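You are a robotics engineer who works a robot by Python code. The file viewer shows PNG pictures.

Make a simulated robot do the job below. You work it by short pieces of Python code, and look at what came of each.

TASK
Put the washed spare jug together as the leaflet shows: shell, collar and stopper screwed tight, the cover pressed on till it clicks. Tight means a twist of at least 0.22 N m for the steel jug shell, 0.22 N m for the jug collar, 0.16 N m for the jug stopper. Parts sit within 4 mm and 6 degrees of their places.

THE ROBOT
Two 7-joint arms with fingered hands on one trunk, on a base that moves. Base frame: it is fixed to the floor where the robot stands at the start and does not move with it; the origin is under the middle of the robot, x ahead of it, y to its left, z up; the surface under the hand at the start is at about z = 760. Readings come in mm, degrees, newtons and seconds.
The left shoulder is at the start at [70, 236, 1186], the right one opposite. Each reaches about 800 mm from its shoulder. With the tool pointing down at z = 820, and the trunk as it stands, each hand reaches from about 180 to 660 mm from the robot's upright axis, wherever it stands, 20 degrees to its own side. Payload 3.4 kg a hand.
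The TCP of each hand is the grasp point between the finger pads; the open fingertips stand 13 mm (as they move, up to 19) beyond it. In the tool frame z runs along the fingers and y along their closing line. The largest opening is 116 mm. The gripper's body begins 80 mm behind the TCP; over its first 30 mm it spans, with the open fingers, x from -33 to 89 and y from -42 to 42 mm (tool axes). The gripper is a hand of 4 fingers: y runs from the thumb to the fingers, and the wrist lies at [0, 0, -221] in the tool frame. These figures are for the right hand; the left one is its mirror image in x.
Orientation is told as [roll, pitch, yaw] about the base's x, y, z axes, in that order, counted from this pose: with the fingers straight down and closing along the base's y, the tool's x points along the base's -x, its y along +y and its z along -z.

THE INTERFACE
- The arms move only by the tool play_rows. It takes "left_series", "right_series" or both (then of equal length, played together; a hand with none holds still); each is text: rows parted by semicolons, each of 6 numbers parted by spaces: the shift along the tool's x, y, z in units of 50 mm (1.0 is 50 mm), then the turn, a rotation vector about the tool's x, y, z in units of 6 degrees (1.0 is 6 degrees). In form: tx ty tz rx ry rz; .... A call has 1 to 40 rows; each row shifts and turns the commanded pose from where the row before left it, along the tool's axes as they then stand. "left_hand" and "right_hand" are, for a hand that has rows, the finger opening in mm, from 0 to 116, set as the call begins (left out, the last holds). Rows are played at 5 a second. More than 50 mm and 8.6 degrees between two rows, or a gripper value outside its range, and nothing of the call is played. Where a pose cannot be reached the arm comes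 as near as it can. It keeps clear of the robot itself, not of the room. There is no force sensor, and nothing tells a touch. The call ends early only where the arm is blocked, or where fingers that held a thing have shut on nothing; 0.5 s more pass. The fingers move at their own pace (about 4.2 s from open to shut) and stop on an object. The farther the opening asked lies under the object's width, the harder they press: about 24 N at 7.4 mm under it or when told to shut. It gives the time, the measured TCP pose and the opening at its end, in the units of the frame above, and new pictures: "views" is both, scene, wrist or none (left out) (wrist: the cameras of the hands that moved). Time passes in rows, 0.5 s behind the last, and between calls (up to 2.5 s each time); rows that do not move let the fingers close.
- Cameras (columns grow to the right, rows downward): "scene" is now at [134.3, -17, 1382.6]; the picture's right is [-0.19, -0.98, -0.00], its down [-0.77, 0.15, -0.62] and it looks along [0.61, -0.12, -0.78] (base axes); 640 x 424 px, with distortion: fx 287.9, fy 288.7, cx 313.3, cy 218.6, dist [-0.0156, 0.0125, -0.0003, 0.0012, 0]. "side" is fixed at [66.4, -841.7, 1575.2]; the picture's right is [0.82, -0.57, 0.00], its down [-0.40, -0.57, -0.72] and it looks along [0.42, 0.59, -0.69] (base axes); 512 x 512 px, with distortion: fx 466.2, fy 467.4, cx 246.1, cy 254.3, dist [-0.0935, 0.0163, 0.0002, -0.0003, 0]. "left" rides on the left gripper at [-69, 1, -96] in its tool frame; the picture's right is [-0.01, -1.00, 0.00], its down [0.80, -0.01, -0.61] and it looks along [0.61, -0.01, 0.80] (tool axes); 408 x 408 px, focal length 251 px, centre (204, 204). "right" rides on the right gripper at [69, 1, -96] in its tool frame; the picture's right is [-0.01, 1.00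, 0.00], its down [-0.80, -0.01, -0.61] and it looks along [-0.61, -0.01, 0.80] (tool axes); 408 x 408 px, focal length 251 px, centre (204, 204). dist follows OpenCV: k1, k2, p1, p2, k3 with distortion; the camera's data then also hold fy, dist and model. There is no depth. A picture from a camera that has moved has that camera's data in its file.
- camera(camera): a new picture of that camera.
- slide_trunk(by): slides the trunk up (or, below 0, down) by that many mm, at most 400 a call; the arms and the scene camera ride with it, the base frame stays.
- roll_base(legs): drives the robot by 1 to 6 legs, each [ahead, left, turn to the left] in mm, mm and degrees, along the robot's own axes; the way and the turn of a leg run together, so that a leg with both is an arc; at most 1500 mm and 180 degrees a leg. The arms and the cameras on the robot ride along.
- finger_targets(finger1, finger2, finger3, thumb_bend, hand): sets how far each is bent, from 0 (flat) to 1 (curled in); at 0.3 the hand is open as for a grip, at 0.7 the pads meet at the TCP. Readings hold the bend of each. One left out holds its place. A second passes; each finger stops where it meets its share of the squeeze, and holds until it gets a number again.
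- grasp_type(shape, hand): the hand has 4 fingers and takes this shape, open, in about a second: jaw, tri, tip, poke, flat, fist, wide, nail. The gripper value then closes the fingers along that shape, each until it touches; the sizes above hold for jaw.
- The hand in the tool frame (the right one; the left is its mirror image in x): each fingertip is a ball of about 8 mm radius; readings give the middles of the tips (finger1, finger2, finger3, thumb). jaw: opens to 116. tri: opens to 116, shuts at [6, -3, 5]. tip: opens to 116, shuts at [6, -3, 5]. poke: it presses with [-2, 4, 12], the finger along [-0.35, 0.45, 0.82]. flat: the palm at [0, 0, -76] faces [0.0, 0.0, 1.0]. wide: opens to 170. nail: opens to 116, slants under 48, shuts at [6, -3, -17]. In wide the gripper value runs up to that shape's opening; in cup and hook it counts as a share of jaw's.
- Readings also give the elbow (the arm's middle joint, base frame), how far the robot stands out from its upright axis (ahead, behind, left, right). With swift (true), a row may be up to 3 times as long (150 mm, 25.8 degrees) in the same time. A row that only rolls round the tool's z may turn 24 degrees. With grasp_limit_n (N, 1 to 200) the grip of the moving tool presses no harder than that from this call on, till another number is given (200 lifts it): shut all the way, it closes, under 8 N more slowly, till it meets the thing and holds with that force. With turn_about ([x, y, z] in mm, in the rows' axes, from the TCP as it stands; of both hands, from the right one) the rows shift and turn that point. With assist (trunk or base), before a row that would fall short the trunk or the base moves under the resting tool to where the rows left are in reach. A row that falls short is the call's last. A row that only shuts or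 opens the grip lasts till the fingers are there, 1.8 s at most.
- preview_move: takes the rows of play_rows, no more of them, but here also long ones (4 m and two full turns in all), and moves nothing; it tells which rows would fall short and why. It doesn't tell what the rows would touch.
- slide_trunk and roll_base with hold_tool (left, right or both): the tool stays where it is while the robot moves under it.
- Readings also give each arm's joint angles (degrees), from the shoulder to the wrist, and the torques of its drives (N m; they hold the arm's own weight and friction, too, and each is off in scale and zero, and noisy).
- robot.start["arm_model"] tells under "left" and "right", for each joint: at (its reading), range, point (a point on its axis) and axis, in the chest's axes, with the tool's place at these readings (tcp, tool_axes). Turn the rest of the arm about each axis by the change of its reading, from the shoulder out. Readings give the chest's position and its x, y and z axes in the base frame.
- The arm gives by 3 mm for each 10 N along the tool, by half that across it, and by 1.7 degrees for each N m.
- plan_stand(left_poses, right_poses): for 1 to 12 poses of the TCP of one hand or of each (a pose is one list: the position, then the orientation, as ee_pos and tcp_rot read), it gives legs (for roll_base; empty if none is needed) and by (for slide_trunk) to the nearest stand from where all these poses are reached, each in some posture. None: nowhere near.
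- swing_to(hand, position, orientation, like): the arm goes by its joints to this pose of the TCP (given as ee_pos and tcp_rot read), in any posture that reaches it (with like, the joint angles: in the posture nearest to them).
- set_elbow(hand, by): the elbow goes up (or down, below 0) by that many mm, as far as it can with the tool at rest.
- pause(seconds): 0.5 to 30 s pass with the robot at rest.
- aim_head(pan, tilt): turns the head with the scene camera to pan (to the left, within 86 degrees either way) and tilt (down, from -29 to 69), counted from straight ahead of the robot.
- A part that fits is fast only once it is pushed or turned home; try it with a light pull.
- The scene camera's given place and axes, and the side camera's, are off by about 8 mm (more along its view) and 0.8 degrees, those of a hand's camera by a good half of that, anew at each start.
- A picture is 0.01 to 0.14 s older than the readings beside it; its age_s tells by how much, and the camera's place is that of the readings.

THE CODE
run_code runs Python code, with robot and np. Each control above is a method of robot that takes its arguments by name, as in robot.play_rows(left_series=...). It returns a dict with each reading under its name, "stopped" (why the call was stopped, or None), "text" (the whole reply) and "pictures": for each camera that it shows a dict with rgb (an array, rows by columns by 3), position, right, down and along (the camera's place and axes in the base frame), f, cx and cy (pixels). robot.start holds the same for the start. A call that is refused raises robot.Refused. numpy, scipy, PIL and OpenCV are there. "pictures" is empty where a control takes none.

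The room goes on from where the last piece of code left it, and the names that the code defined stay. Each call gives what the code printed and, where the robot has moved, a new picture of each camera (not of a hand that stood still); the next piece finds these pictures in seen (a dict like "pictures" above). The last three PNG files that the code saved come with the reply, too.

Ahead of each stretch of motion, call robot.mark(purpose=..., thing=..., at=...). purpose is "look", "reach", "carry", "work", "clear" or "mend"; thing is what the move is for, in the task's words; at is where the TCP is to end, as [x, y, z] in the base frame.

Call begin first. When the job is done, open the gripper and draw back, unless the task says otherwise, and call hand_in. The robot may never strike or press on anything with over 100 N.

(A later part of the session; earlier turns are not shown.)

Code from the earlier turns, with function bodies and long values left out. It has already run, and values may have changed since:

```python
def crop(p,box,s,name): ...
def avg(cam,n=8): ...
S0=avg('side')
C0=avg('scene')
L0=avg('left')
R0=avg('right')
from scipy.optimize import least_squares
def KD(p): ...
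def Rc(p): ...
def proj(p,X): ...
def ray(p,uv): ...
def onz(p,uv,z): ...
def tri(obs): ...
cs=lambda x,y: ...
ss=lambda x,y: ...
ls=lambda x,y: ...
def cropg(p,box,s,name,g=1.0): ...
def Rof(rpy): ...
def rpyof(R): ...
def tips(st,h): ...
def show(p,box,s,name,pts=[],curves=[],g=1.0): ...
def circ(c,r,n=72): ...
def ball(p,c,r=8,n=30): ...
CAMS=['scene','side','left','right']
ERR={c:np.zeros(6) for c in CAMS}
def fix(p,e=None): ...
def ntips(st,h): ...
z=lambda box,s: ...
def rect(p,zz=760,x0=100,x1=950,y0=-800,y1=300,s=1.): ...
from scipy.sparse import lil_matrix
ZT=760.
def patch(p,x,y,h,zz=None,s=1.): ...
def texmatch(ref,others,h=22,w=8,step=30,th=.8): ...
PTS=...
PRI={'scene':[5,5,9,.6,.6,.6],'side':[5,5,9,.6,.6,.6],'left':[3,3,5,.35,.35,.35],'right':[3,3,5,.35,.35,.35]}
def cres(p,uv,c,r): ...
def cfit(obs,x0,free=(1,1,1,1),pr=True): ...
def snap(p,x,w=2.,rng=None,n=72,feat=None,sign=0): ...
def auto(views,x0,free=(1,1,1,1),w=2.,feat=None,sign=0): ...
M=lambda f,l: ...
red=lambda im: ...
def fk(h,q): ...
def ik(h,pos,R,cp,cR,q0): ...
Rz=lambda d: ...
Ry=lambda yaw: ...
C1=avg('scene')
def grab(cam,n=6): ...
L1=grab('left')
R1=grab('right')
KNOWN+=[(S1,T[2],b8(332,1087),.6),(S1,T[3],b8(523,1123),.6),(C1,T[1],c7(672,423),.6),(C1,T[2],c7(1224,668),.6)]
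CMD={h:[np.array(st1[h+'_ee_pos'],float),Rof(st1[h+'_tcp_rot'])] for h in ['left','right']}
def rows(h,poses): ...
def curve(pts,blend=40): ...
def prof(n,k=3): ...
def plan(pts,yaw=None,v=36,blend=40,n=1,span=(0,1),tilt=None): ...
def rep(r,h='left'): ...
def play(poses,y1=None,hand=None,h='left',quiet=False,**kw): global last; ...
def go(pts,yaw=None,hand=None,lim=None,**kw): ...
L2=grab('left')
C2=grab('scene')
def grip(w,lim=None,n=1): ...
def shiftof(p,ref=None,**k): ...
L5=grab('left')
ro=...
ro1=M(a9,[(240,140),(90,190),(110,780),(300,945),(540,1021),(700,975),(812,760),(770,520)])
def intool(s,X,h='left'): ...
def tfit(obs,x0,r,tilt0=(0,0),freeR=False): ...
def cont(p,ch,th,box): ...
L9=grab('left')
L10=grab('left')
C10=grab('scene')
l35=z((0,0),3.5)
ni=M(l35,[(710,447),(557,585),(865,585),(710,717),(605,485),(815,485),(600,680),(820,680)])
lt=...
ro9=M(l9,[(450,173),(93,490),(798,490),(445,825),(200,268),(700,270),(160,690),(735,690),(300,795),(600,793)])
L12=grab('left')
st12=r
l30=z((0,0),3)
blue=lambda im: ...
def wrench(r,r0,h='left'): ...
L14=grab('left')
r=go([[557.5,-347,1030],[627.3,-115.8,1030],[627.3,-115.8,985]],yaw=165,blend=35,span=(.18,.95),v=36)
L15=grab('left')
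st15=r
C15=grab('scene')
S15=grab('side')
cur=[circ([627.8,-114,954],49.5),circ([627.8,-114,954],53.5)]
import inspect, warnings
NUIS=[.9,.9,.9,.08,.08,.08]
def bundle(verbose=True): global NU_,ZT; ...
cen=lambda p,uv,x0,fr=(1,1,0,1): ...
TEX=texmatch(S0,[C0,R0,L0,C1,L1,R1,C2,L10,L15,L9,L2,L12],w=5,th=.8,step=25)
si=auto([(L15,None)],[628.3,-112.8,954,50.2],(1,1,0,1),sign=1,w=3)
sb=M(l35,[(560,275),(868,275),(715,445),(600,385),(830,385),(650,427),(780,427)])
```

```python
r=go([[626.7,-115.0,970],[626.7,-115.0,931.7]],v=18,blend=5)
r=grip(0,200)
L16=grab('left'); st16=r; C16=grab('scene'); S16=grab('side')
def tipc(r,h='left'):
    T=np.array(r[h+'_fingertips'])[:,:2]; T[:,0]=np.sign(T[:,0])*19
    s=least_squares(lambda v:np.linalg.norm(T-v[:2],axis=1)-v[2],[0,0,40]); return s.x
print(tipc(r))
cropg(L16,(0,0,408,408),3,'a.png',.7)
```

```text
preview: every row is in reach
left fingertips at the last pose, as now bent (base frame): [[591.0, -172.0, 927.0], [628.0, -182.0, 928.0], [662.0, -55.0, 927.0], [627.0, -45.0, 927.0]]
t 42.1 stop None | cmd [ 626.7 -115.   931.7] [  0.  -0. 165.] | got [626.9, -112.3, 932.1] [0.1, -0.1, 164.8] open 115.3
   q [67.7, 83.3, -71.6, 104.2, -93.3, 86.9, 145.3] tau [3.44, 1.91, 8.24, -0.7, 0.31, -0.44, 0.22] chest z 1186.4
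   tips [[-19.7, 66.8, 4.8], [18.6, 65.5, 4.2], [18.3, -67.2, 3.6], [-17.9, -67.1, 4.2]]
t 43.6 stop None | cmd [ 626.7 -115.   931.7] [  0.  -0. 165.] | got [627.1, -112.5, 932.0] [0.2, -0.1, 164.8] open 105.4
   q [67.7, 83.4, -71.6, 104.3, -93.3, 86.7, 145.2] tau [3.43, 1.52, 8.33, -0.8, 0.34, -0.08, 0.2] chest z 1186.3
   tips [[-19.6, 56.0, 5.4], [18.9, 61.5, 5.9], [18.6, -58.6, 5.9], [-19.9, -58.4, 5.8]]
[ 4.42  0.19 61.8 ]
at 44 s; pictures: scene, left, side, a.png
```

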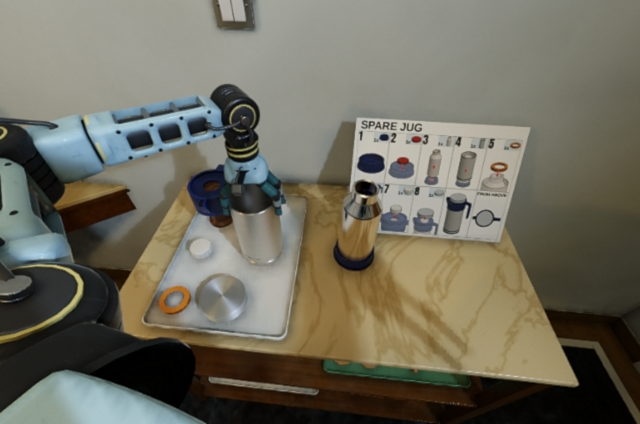

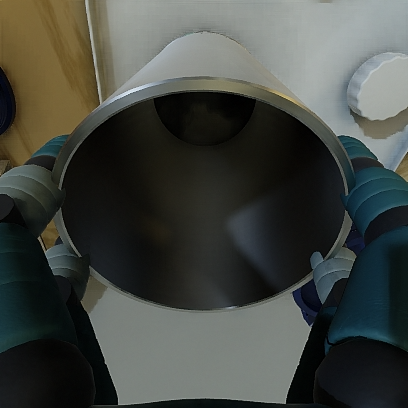

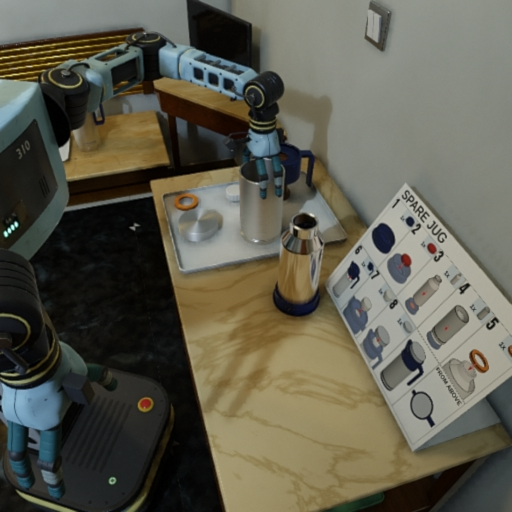

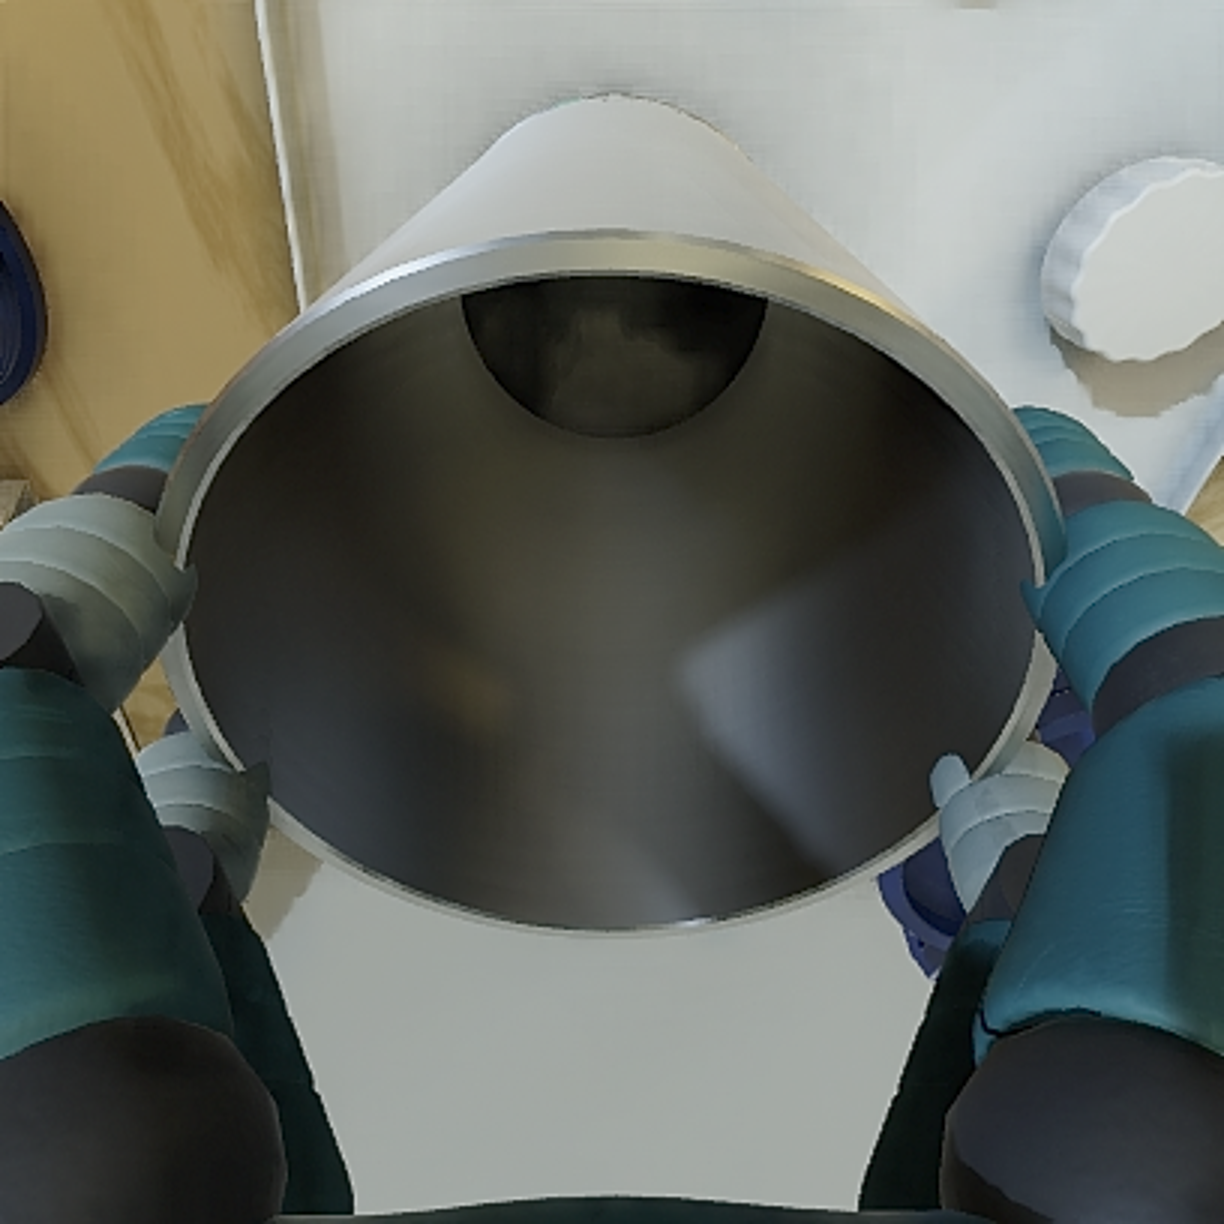

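```python
def shellpose(p,s,ztop=-22.6,pr=True):
    R=Rof(s['left_tcp_rot']); yaw=s['left_tcp_rot'][2]; c0=np.array(s['left_ee_pos'])+R@[0,0,ztop]
    x=np.r_[c0,50.]
    for w in (8,4,2): x=cfit([(p,snap(p,x,w,[(yaw-55,yaw+55),(yaw+82,yaw+95),(yaw-95,yaw-82),(yaw+130,yaw+230)],n=120,sign=1))],x,(1,1,1,0),False)
    y=np.r_[x[:3]+R@[0,0,190],49.8]
    for w in (5,3,2): y=cfit([(p,snap(p,y,w,[(yaw+105,yaw+255)],sign=1))],y,(1,1,0,0),False)
    print('top',x[:3],intool(s,x[:3]),'bottom',y[:3],intool(s,y[:3])); return x,y
shellpose(L16,st16)
robot.mark(purpose='carry',thing='steel jug shell',at=[558,-344.7,945])
r=go([[626.7,-115.0,955]],v=12)
L17=grab('left'); st17=r
x,y=shellpose(L17,st17)
show(fix(L17),(0,0,408,340),3.5,'a.png',[],[circ(x[:3],x[3]),circ(y[:3],y[3])],g=.6)
```

```text
top [ 626.74 -113.37  956.19] [ -0.16   1.02 -24.19] bottom [ 627.32 -113.1   766.19] [  0.66  -0.06 165.81]
preview: every row is in reach
left fingertips at the last pose, as now bent (base frame): [[594.0, -162.0, 950.0], [629.0, -177.0, 949.0], [661.0, -61.0, 949.0], [623.0, -52.0, 949.0]]
t 44.6 stop None | cmd [ 626.7 -115.   955. ] [  0.  -0. 165.] | got [627.6, -113.7, 954.0] [0.2, -0.2, 164.8] open 105.4
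   q [69.6, 83.4, -69.5, 104.6, -92.1, 90.5, 145.4] tau [4.66, 1.18, 10.24, -1.55, 0.16, 0.16, 0.15] chest z 1186.3
   tips [[-19.6, 56.0, 5.4], [18.9, 61.5, 5.9], [19.2, -58.1, 5.4], [-19.9, -58.4, 5.8]]
top [ 627.59 -114.33  978.41] [  0.07   0.7  -24.41] bottom [ 628.54 -112.5   788.42] [  1.17  -1.98 165.57]
at 45 s; pictures: scene, left, side, a.png
```

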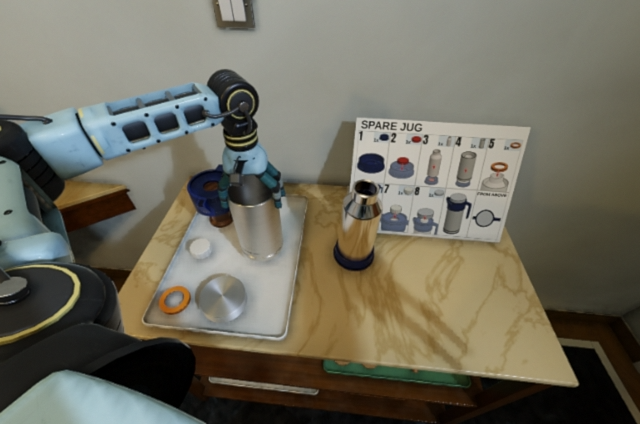

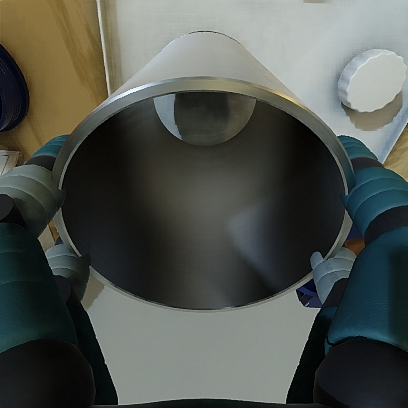

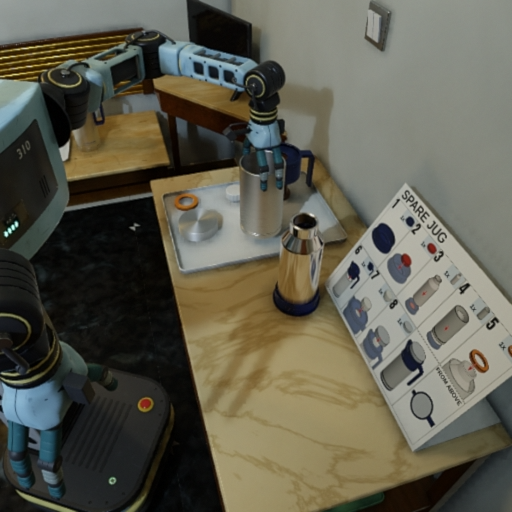

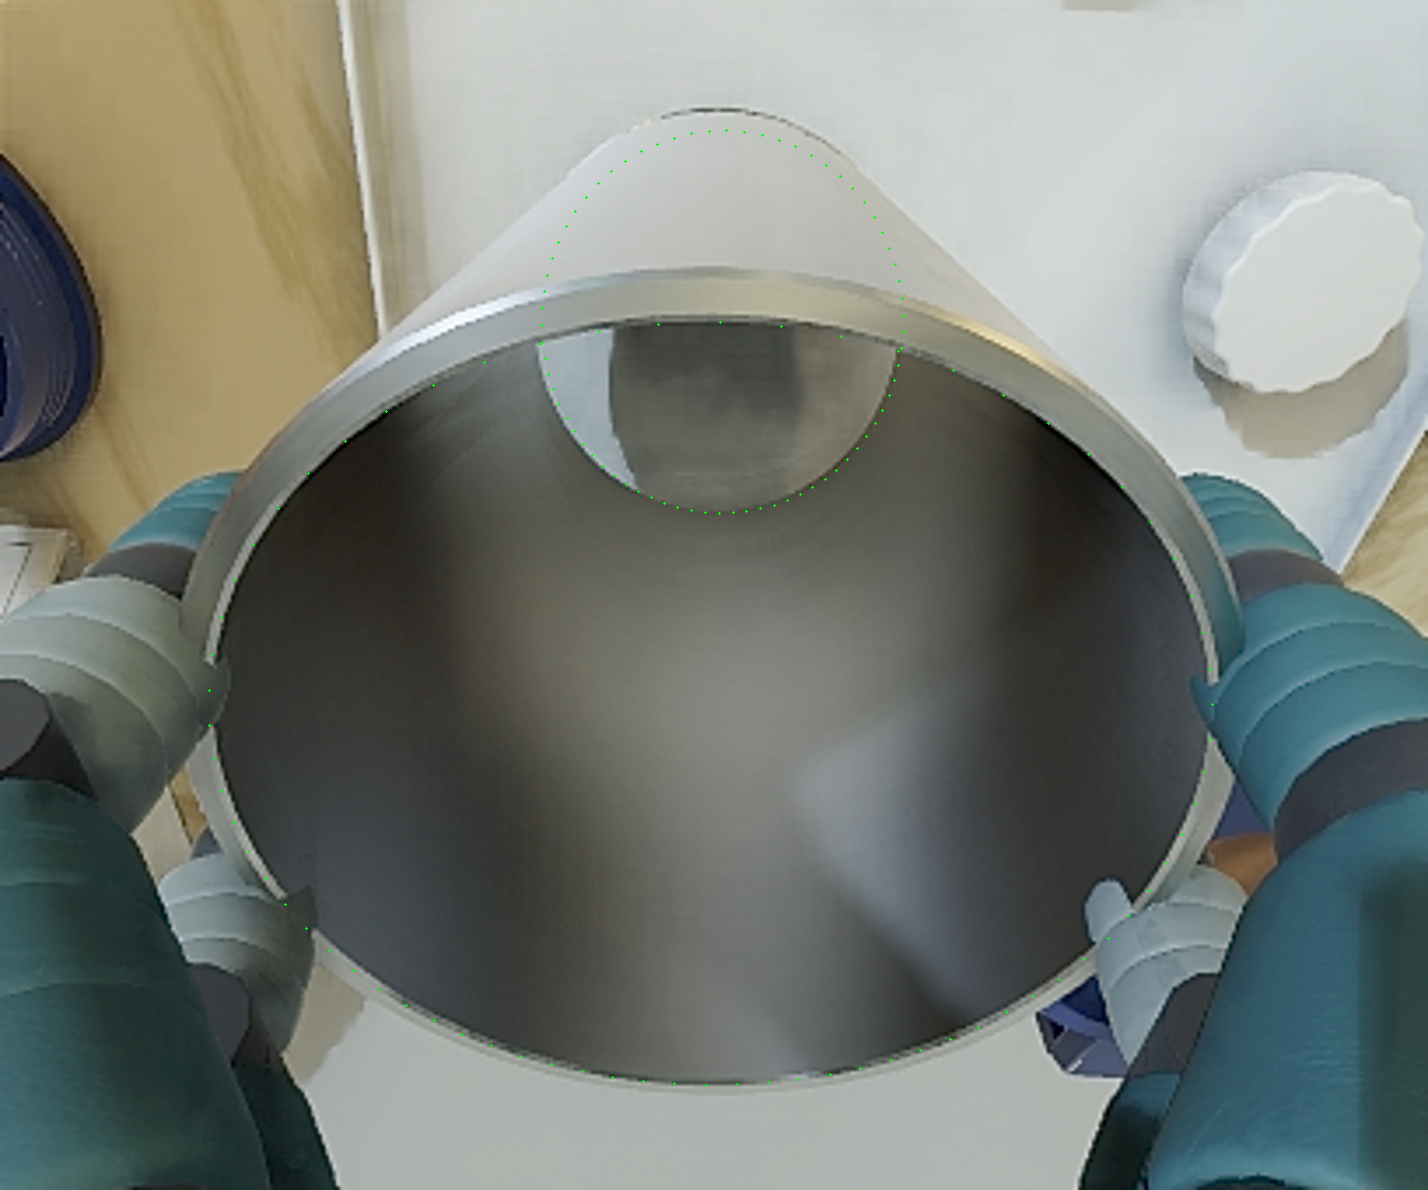

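```python
r=robot.slide_trunk(by=100); CMD['left'][0]=CMD['left'][0]+[0,0,100]; rep(r)
r=go([[626.7,-115.0,1185],[557.0,-346.8,1185],[557.0,-346.8,1125]],v=34,blend=35)
L18=grab('left'); st18=r; C18=grab('scene'); S18=grab('side')
cropg(L18,(100,0,310,170),6,'a.png',.5)
```

```text
t 46.5 stop None | cmd [ 626.7 -115.  1055. ] [  0.  -0. 165.] | got [627.6, -114.8, 1053.6] [0.2, -0.2, 164.8] open 105.3
   q [71.5, 83.5, -71.9, 104.6, -92.0, 90.1, 145.4] tau [4.68, 1.91, 10.18, -0.83, 0.16, 0.2, 0.22] chest z 1287.3
   tips [[-19.6, 56.0, 5.4], [19.0, 59.9, 5.7], [18.5, -59.0, 5.3], [-18.9, -57.6, 6.4]]
preview: every row is in reach
left fingertips at the last pose, as now bent (base frame): [[524.0, -395.0, 1121.0], [560.0, -409.0, 1120.0], [591.0, -294.0, 1119.0], [554.0, -285.0, 1119.0]]
t 50.9 stop None | cmd [ 557.  -346.8 1125. ] [  0.  -0. 165.] | got [559.4, -346.5, 1125.6] [0.2, -0.1, 164.8] open 105.0
   q [92.7, 39.2, -82.6, 77.6, -89.9, 99.1, 163.2] tau [8.6, -1.24, 9.27, -1.46, 0.11, 0.1, 0.2] chest z 1286.2
   tips [[-19.6, 56.0, 5.4], [19.0, 59.9, 5.7], [19.7, -57.8, 5.9], [-18.9, -57.6, 6.4]]
at 51 s; pictures: scene, right, left, side, a.png
```

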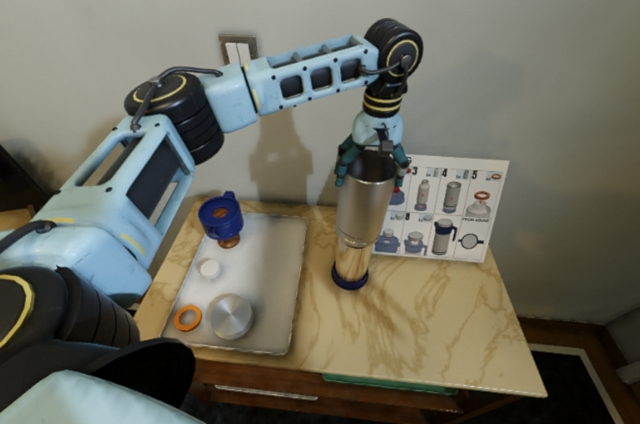

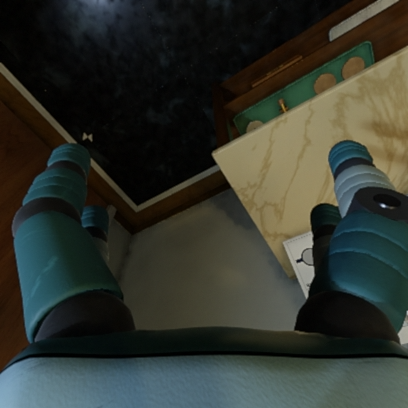

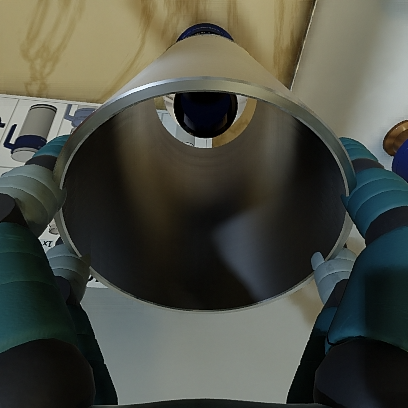

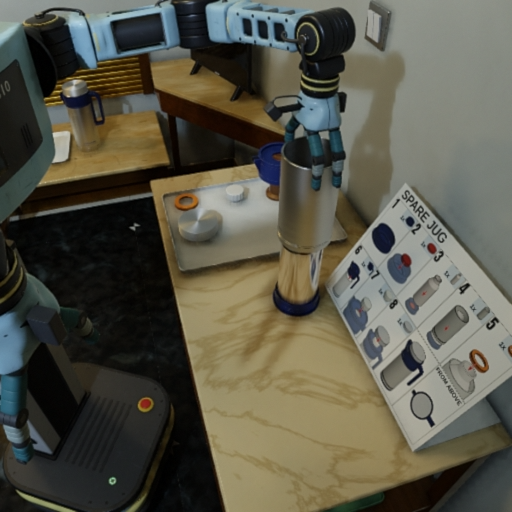

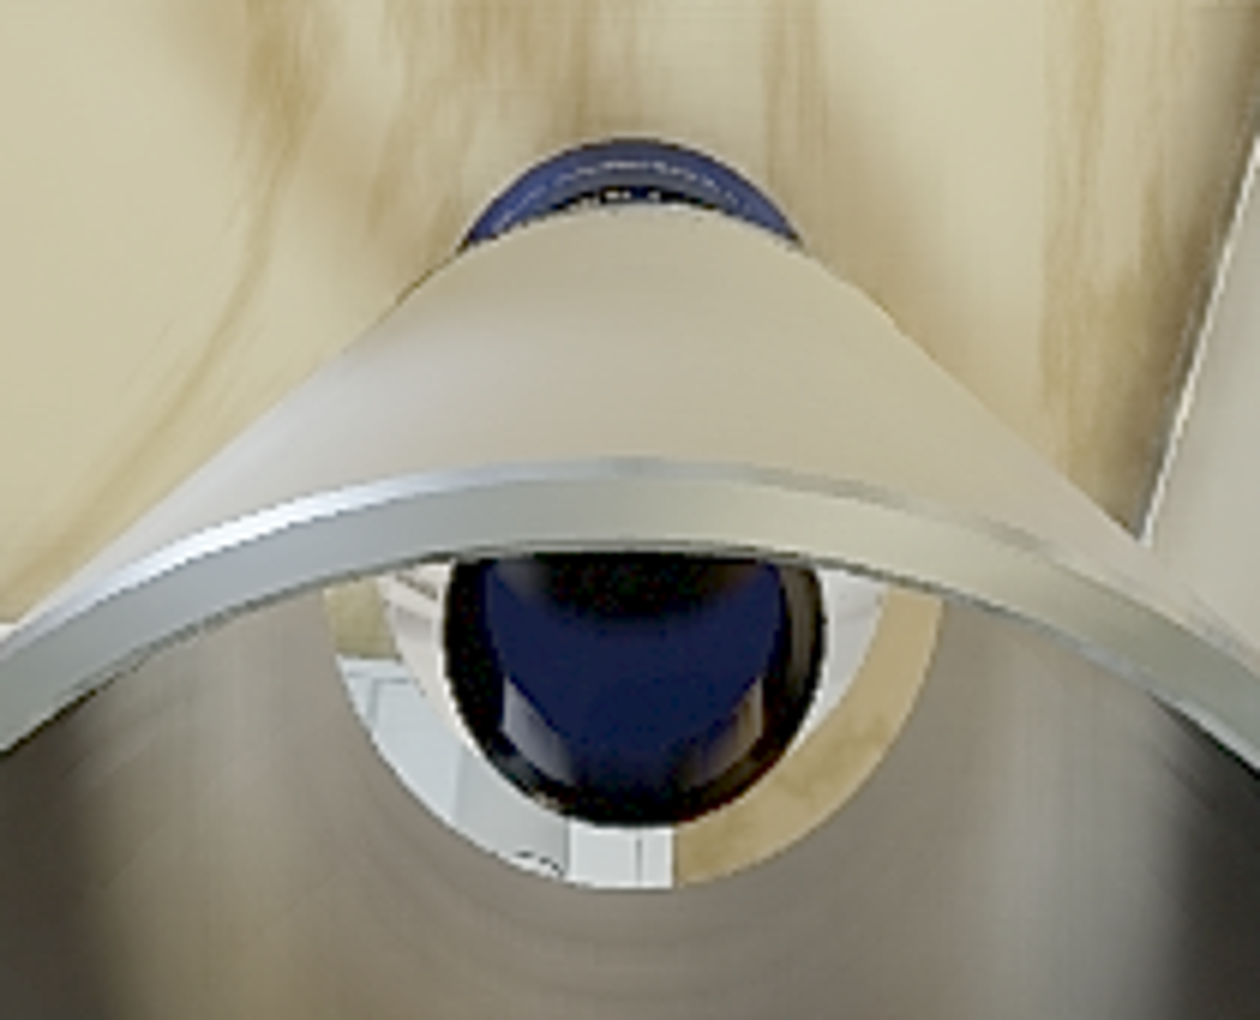

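```python
def shellpose(p,s,ztop=-24.3,bottom=True):
    R=Rof(s['left_tcp_rot']); yaw=s['left_tcp_rot'][2]; c0=np.array(s['left_ee_pos'])+R@[0,0,ztop]
    x=np.r_[c0,50.]
    for w in (8,4,2): x=cfit([(p,snap(p,x,w,[(yaw-55,yaw-20),(yaw+20,yaw+55),(yaw+82,yaw+95),(yaw-95,yaw-82),(yaw+130,yaw+230)],n=120,sign=1))],x,(1,1,1,0),False)
    y=np.r_[x[:3]+R@[0,0,190],49.8]
    if bottom:
        for w in (5,3,2): y=cfit([(p,snap(p,y,w,[(yaw+105,yaw+255)]))],y,(1,1,0,0),False)
    print('top',x[:3],intool(s,x[:3]),'bottom',y[:3],intool(s,y[:3])); return x,y
shellpose(L16,st16);shellpose(L17,st17);x,y=shellpose(L18,st18)
l18=z((100,0),6)
cfit([(L18,M(l18,[(443,630),(826,630),(635,828),(490,760),(780,762),(560,812),(710,813)]))],[558,-345,989.5,27.7],(1,1,0,0))
cfit([(L18,M(l18,[(378,585),(400,660),(435,715),(885,597),(860,675),(825,725)]))],[558,-345,942.5,43.9],(1,1,0,0))
auto([(L18,[(120,210)])],[558.6,-344.6,759.3,53.9],(1,1,0,0),feat=blue,sign=1,w=3)
shiftof(L18)
cur=[circ([558.2,-344.6,792.3],49.5),circ([558.2,-344.6,960],53.4),circ([558.2,-344.6,1150],53.4)]
show(fix(C18),(320,140,420,300),8,'b.png',[],cur,g=.7);show(fix(S18),(260,130,355,325),7,'c.png',[],cur,g=.7)
```

```text
top [ 626.77 -113.4   956.32] [ -0.13   1.04 -24.32] bottom [ 627.28 -113.09  766.32] [  0.61  -0.06 165.68]
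top [ 627.63 -114.33  978.39] [  0.11   0.69 -24.39] bottom [ 627.34 -113.95  788.4 ] [  0.39  -0.27 165.6 ]
top [ 558.32 -344.67 1150.02] [ -1.57  -1.4  -24.42] bottom [ 560.69 -344.08  960.02] [  0.9   -3.25 165.57]
[ 559.13 -343.54  989.5    27.7 ] rms 0.15 n 7
[ 559.94 -343.97  942.5    43.9 ] rms 0.2 n 6
[ 558.7  -343.86  759.3    53.9 ] rms 0.14 n 19
true minus read [-0.8  -0.01  1.06] 19 0.95
at 51 s; pictures: b.png, c.png
```

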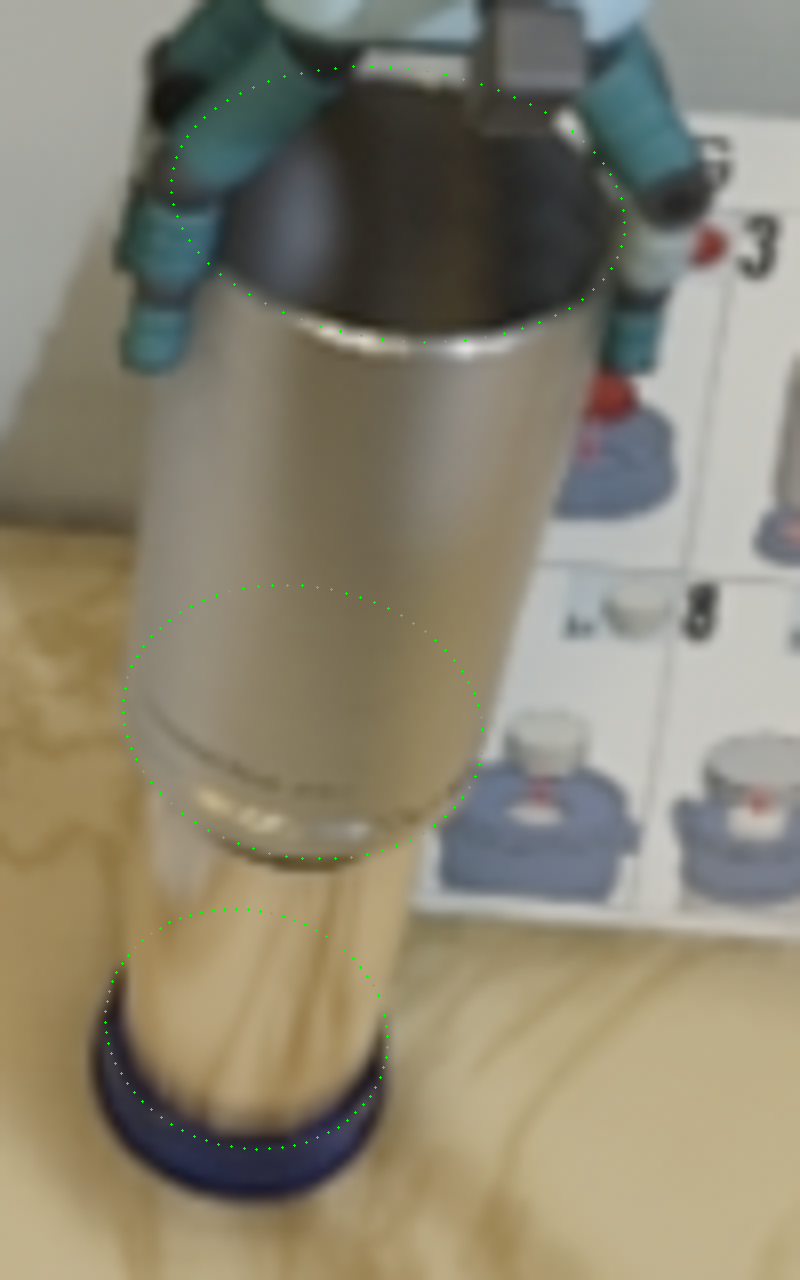

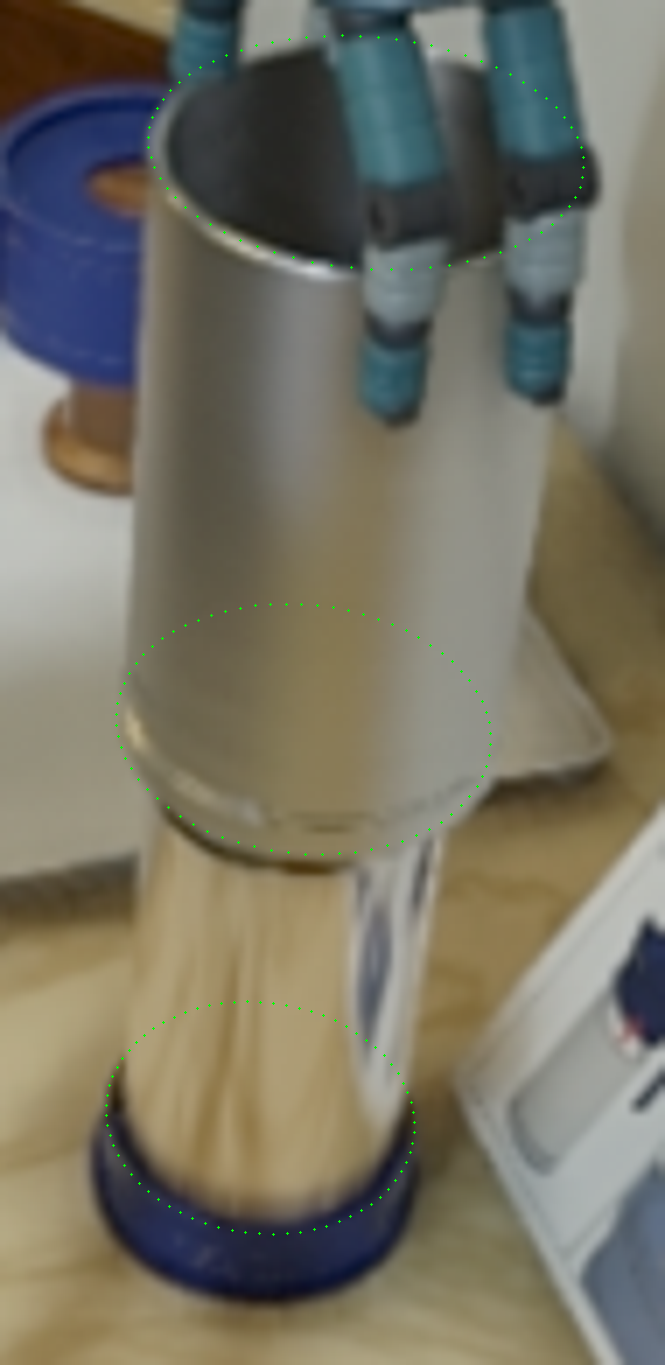

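```python
_p=robot.start['pictures']['left']; _R=Rof(robot.start['left_tcp_rot'])
MNT_p=(_p['position']-np.array(robot.start['left_ee_pos']))@_R; MNT_R=Rc(_p)@_R
def toolof(p):
    R=Rc(p).T@MNT_R; return {'left_ee_pos':p['position']-R@MNT_p,'left_tcp_rot':rpyof(R)}
print(MNT_p,toolof(L18))
for p in (L16,L17,L18): shellpose(p,toolof(p))
r=go([[555.1,-346.6,1105],[555.1,-346.6,965]],v=22,blend=8)
L19=grab('left'); st19=r; C19=grab('scene'); S19=grab('side'); print(toolof(L19))
shellpose(L19,toolof(L19),bottom=False)
cropg(L19,(100,0,310,200),6,'a.png',.5)
cur=[circ([558.2,-344.6,792.3],49.5),circ([558.2,-344.6,800],53.4),circ([558.2,-344.6,759.3],53.9)]
show(fix(C19),(320,230,390,300),12,'b.png',[],cur,g=.7);show(fix(S19),(260,250,335,325),12,'c.png',[],cur,g=.7)
```

```text
[-70.     0.67 -96.2 ] {'left_ee_pos': array([ 558.55, -344.71, 1125.8 ]), 'left_tcp_rot': array([  0.21,  -0.08, 164.98])}
top [ 626.77 -113.4   956.31] [ -0.34   0.22 -23.76] bottom [ 627.29 -113.09  766.31] [  0.22  -0.98 166.23]
top [ 627.63 -114.34  978.39] [ -0.33   0.23 -23.6 ] bottom [ 627.35 -113.86  788.39] [ -0.16  -0.91 166.4 ]
top [ 558.33 -344.67 1150.02] [ -0.26   0.11 -24.22] bottom [ 560.69 -344.08  960.02] [  2.14  -1.78 165.77]
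preview: every row is in reach
left fingertips at the last pose, as now bent (base frame): [[522.0, -395.0, 961.0], [558.0, -409.0, 960.0], [589.0, -295.0, 959.0], [552.0, -285.0, 959.0]]
t 53.5 stop None | cmd [ 555.1 -346.6  965. ] [  0.  -0. 165.] | got [555.9, -346.4, 963.5] [0.1, -0.2, 164.8] open 105.0
   q [77.3, 38.1, -88.1, 75.6, -98.2, 81.5, 162.6] tau [8.67, -0.03, 9.32, -0.41, 0.08, 0.01, 0.24] chest z 1286.2
   tips [[-19.2, 55.1, 4.8], [18.9, 60.0, 5.8], [18.8, -59.4, 6.4], [-19.5, -58.4, 5.3]]
{'left_ee_pos': array([ 554.99, -346.4 ,  964.34]), 'left_tcp_rot': array([  0.2 ,  -0.05, 164.9 ])}
top [ 554.75 -346.09  988.87] [ -0.33  -0.15 -24.54] bottom [ 554.42 -346.69  798.88] [ -0.33  -0.15 165.46]
at 54 s; pictures: scene, left, side, a.png, b.png, c.png
```

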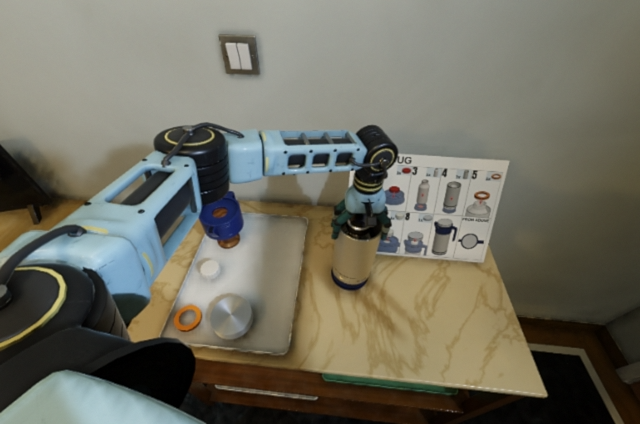

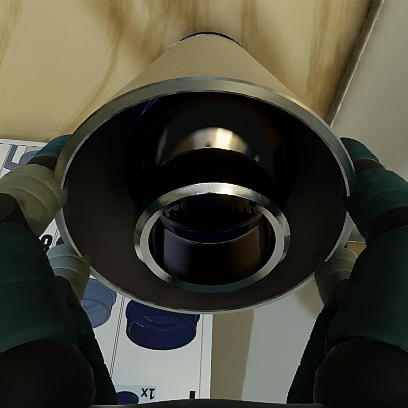

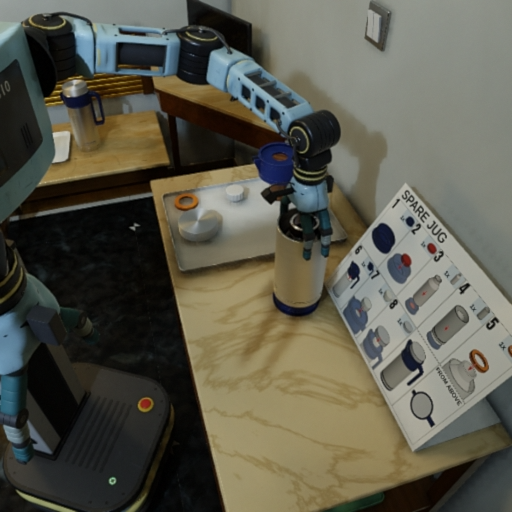

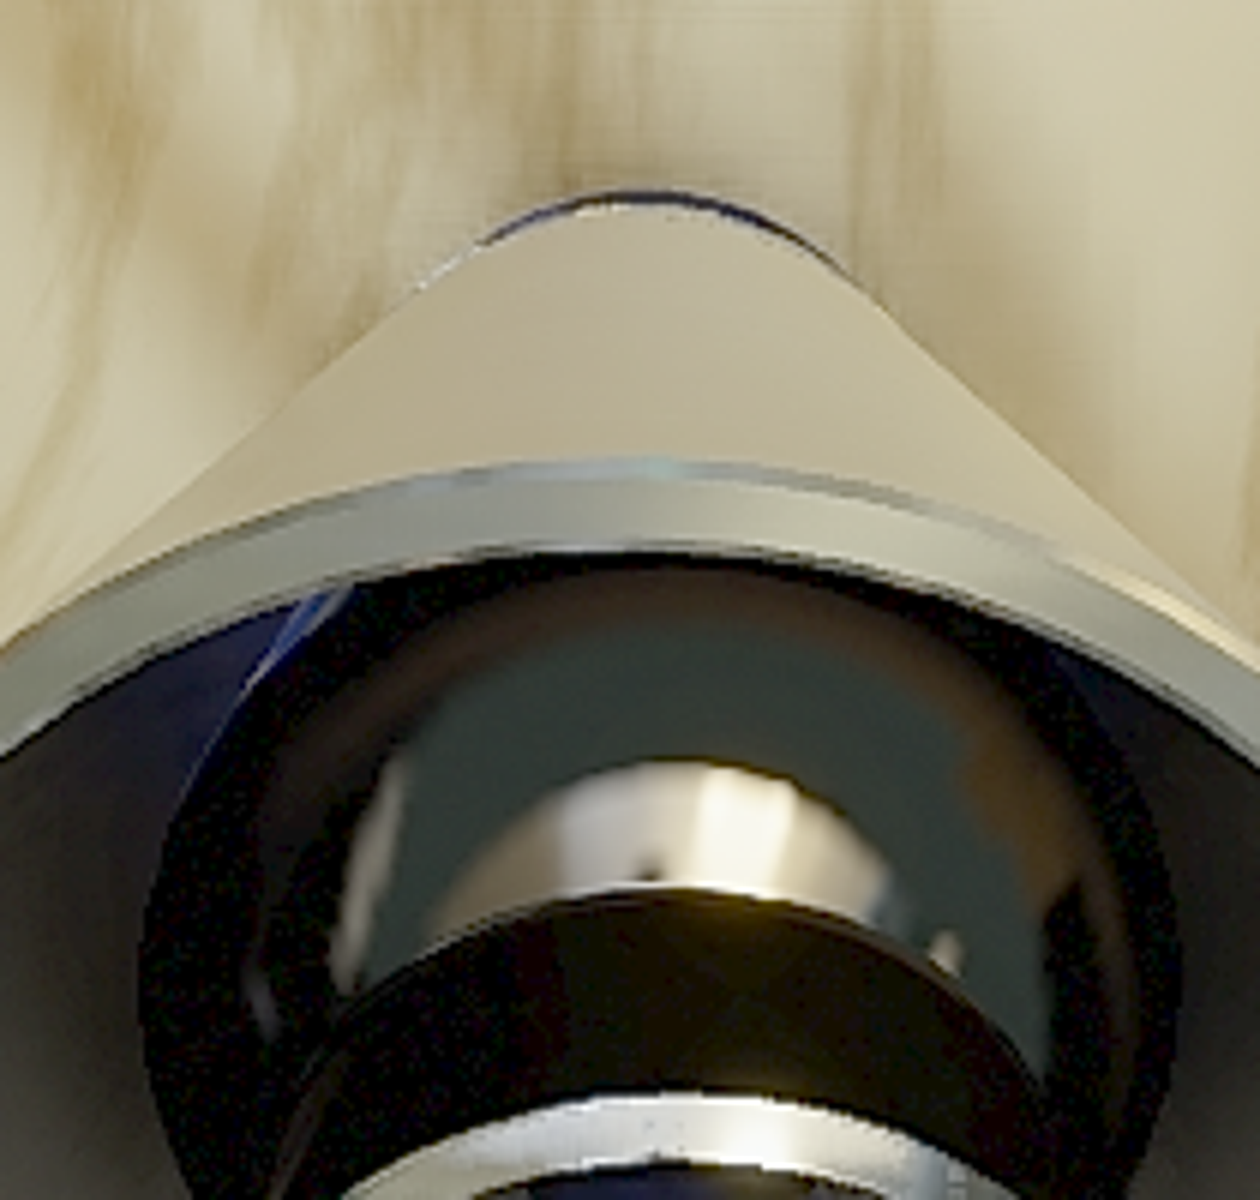

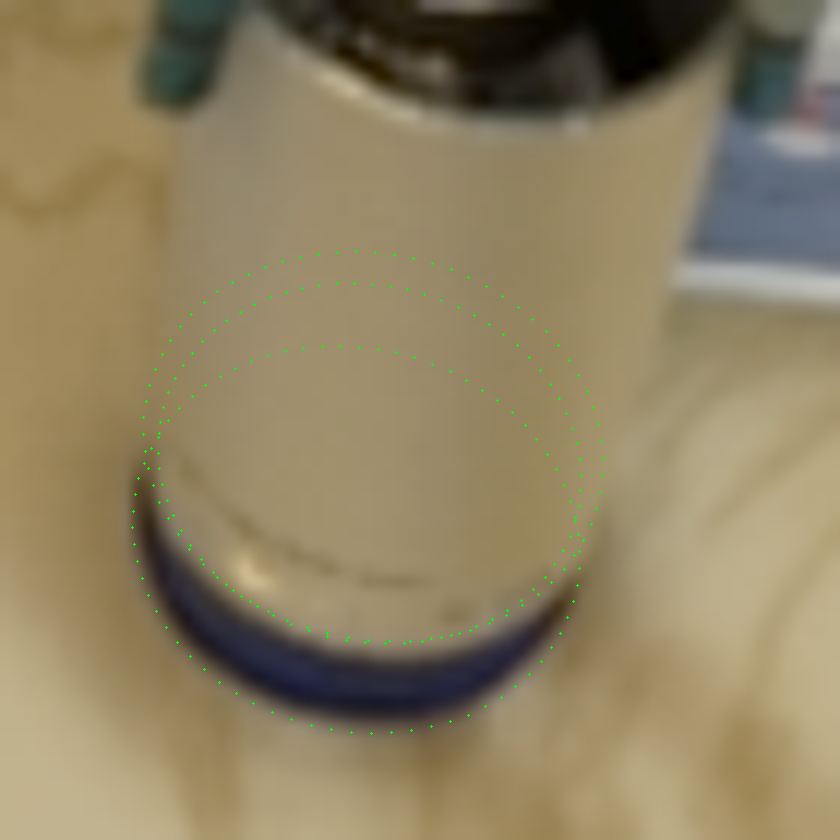

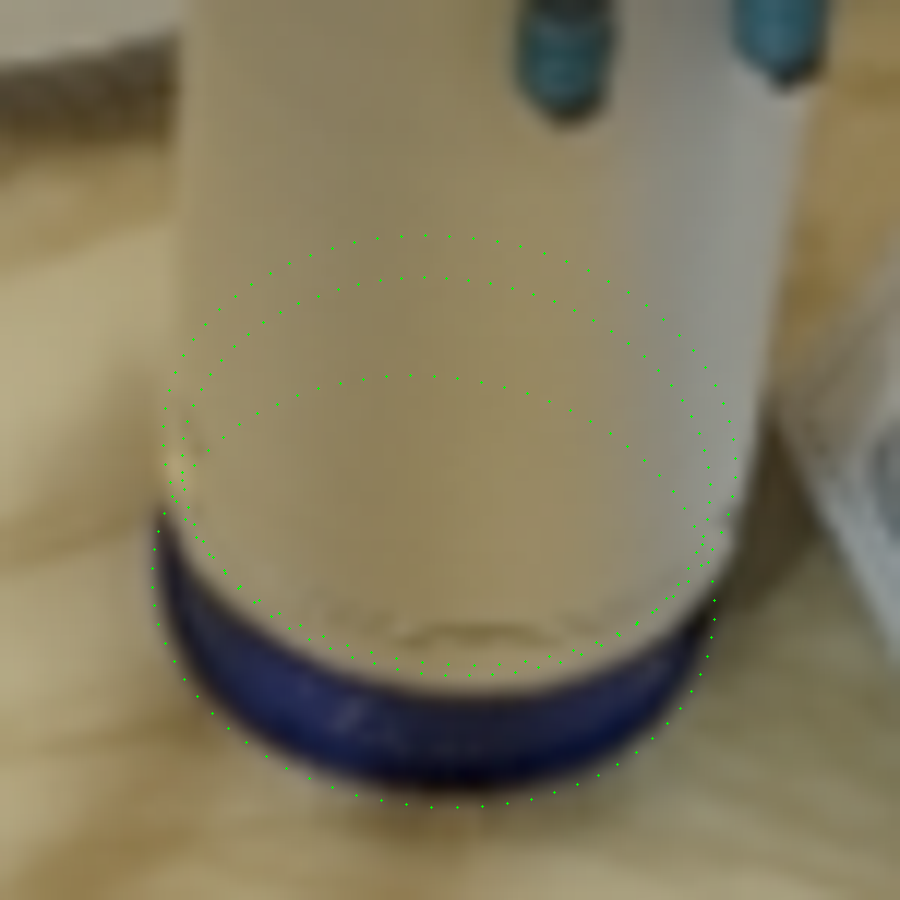

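```python
print('liner top'); x=np.array([558.2,-344.6,991,22.95])
x=cfit([(L19,[(150,239),(276,239),(213,193.5),(213,285.5)])],x,(1,1,1,0)); lt19=auto([(L19,None)],x,(1,1,1,0),sign=1,w=2)
print('flange'); cfit([(L19,M(l18,[(652,187),(560,203),(745,203),(490,238),(820,244),(850,270)]))],[558,-345,759.3,53.9],(1,1,0,0))
# shell axis from its two straight silhouette edges
def axis_from_sil(p,top,pts,R_=53.4,L=190):
    q=fix(p); D=ray(q,pts)
    def f(v):
        a=np.r_[v,top[2]-L]-top[:3]; n=np.cross(D,a); n/=np.linalg.norm(n,axis=1)[:,None]; return abs(n@(top[:3]-q['position']))-R_
    s=least_squares(f,top[:2]); return s.x,s.fun.round(1)
def sil(p,top,guess,R_=53.4):
    q=fix(p); out=[]; im=p['rgb'].astype(np.float32)
    for d in np.arange(45,170,8):
        c=top[:3]+(np.r_[guess,top[2]-190]-top[:3])*d/190; v=(q['position']-c)[:2]; a0=np.arctan2(v[1],v[0]); da=np.arccos(R_/np.linalg.norm(v))
        for a in (a0+da,a0-da):
            k=round(np.degrees(a)); u=snap(p,np.r_[c,R_],3,[(k-.1,k+.1)],n=360); out+=list(u)
    return np.array(out)
for p,g in ((L17,[627.3,-113.9]),(L18,[560.7,-344.1]),(L19,[557,-345.5])):
    t,_=shellpose(p,toolof(p),bottom=False); print(axis_from_sil(p,t,sil(p,t,g)))
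cfit([(L19,M(l18,[(630,204),(430,283),(845,283),(490,243),(790,243)]))],[558,-345,803,53.4],(1,1,0,0))
cfit([(L18,M(l18,[(628,203),(400,302),(850,282),(470,245),(800,247)]))],[558,-345,964,53.4],(1,1,0,0))
```

```text
liner top
[ 557.67 -343.36  990.31   22.95] rms 0.51 n 4
[ 557.65 -343.9   991.19   22.95] rms 0.22 n 47
flange
[ 558.03 -343.09  759.3    53.9 ] rms 0.05 n 6
top [ 627.63 -114.34  978.39] [ -0.33   0.23 -23.6 ] bottom [ 626.89 -114.93  788.39] [ -0.33   0.23 166.4 ]
(array([ 626.73, -113.75]), array([ 0. ,  0.1,  0.1,  0. ,  0. ,  0. , -0. ,  0. , -0.1, -0. , -0. , -0. , -0. , -0.1, -0.1, -0. , -0.1, -0.1, -0.1, -0. , -0.1, -0.1, -0.2,  0.1, -0.2,
        0.1,  0.1, -0.1,  0.3, -0.2,  0.2,  0.3]))
top [ 558.33 -344.67 1150.02] [ -0.26   0.11 -24.22] bottom [ 557.87 -345.28  960.02] [ -0.26   0.11 165.78]
(array([ 559.88, -343.85]), array([ 0.1,  0.1,  0. ,  0.1,  0.1,  0.2,  0.1,  0.1,  0.1, -0. ,  0. , -0. ,  0. ,  0. , -0.1,  0. , -0.1, -0. ,  0.1, -0.1, -0.1, -0.1,  0. , -0. , -0.1,
       -0.2, -0. , -0.2, -0.1,  0.2,  0.1,  0.2]))
top [ 554.75 -346.09  988.87] [ -0.33  -0.15 -24.54] bottom [ 554.42 -346.69  798.88] [ -0.33  -0.15 165.46]
(array([ 556.93, -345.08]), array([ 0.1, -0. ,  0. ,  0. ,  0. , -0. ,  0. ,  0. ,  0. ,  0. ,  0.1,  0. , -0.2, -0. , -0.1, -0. ,  0. , -0. ,  0. , -0.2,  0. , -0.1,  0. , -0.1,  0. ,
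       -0.1, -0. ,  0.1,  0. ,  0.1, -0.1,  0.2]))
[ 557.04 -345.17  803.     53.4 ] rms 0.18 n 5
[ 559.86 -343.87  964.     53.4 ] rms 0.21 n 5
at 54 s; pictures: none, as the robot has not moved
```

```python
r=go([[555.9,-344.8,963.5],[555.9,-344.8,953]],v=4,blend=1.5); print(wrench(r,st19))
L20=grab('left'); st20=r; print(toolof(L20))
t,_=shellpose(L20,toolof(L20),bottom=False); print(axis_from_sil(L20,t,sil(L20,t,[557.8,-343.5]))[0])
```

```text
preview: every row is in reach
left fingertips at the last pose, as now bent (base frame): [[524.0, -393.0, 949.0], [559.0, -406.0, 948.0], [590.0, -292.0, 947.0], [553.0, -284.0, 948.0]]
t 55.4 stop None | cmd [ 555.9 -344.8  953. ] [  0.  -0. 165.] | got [554.5, -343.4, 952.9] [0.2, -0.2, 164.8] open 104.9
   q [76.2, 38.3, -88.4, 75.5, -98.8, 80.2, 162.4] tau [8.24, -0.05, 9.35, -0.6, 0.09, 0.08, 0.2] chest z 1286.2
   tips [[-19.2, 55.1, 4.8], [18.9, 60.0, 5.8], [18.8, -59.4, 6.4], [-17.9, -58.9, 4.4]]
[ 0.07 -0.26  0.45]
{'left_ee_pos': array([ 557.04, -344.04,  952.63]), 'left_tcp_rot': array([  0.3 ,  -0.06, 164.92])}
top [ 556.87 -343.7   976.78] [ -0.27  -0.16 -24.15] bottom [ 556.42 -344.62  786.78] [ -0.27  -0.16 165.85]
[ 559.26 -342.77]
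at 55 s; pictures: scene, left, side
```

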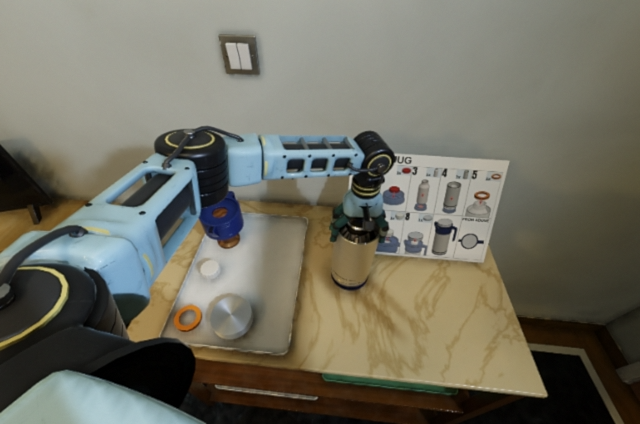

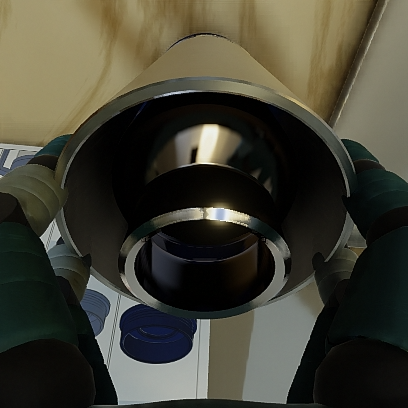

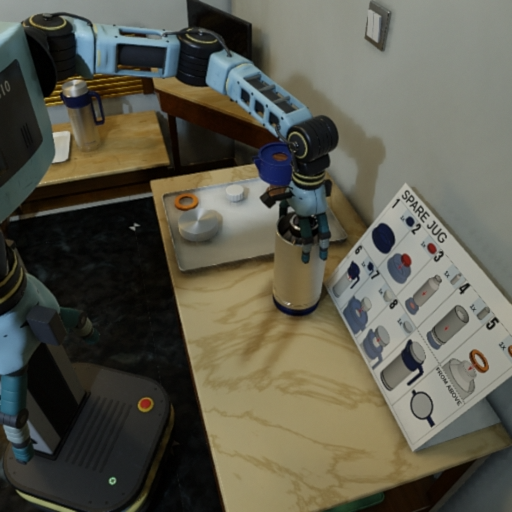

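```python
def linertop(p,z0=991):
    x=np.array([557.9,-344.2,z0,22.95])
    for w in (7,4,2): x=cfit([(p,snap(p,x,w,sign=1))],x,(1,1,1,0),False)
    return x
print(linertop(L20))
for zc in (945,940):
    r=go([[555.9,-345.2,zc]],v=8,n=2); F=wrench(r,st20); print(F)
    if F[2]>4: break
L21=grab('left'); st21=r; print(toolof(L21)); S21=grab('side'); C21=grab('scene')
t,_=shellpose(L21,toolof(L21),bottom=False); print(axis_from_sil(L21,t,sil(L21,t,[557.8,-343.5]))[0],linertop(L21))
cropg(S21,(260,250,335,325),12,'a.png',.6)
```

```text
[ 558.6  -343.89  991.23   22.95]
preview: every row is in reach
left fingertips at the last pose, as now bent (base frame): [[524.0, -393.0, 941.0], [559.0, -407.0, 940.0], [590.0, -293.0, 939.0], [554.0, -283.0, 940.0]]
t 56.5 stop None | cmd [ 555.9 -345.2  945. ] [  0.  -0. 165.] | got [557.0, -345.7, 944.5] [0.2, -0.2, 164.8] open 104.9
   q [75.5, 37.7, -88.7, 74.4, -99.1, 79.4, 162.1] tau [8.13, -0.11, 9.16, -0.55, 0.08, -0.01, 0.22] chest z 1286.2
   tips [[-19.2, 55.1, 4.8], [18.9, 60.0, 5.8], [18.8, -59.4, 6.4], [-17.9, -58.9, 4.4]]
[-0.07  0.38  0.6 ]
preview: every row is in reach
left fingertips at the last pose, as now bent (base frame): [[524.0, -393.0, 936.0], [559.0, -407.0, 935.0], [590.0, -293.0, 934.0], [554.0, -283.0, 935.0]]
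t 57.5 stop None | cmd [ 555.9 -345.2  940. ] [  0.  -0. 165.] | got [556.3, -344.1, 943.0] [0.3, -0.1, 164.9] open 104.7
   q [75.2, 37.4, -88.7, 73.8, -99.1, 79.1, 161.8] tau [6.82, -1.09, 7.48, -0.28, 0.44, -0.25, 0.14] chest z 1284.5
   tips [[-19.2, 55.1, 4.8], [18.9, 60.0, 5.8], [18.8, -59.4, 6.4], [-17.9, -58.9, 4.4]]
[1.33 1.46 4.35]
{'left_ee_pos': array([ 556.4, -345.3,  943.5]), 'left_tcp_rot': array([  0.34,  -0.33, 164.98])}
top [ 556.48 -344.81  966.61] [ -0.18  -0.36 -23.12] bottom [ 555.14 -345.6   776.62] [ -0.18  -0.36 166.88]
[ 557.06 -343.94] [ 555.92 -345.1   992.75   22.95]
at 58 s; pictures: scene, left, side, a.png
```

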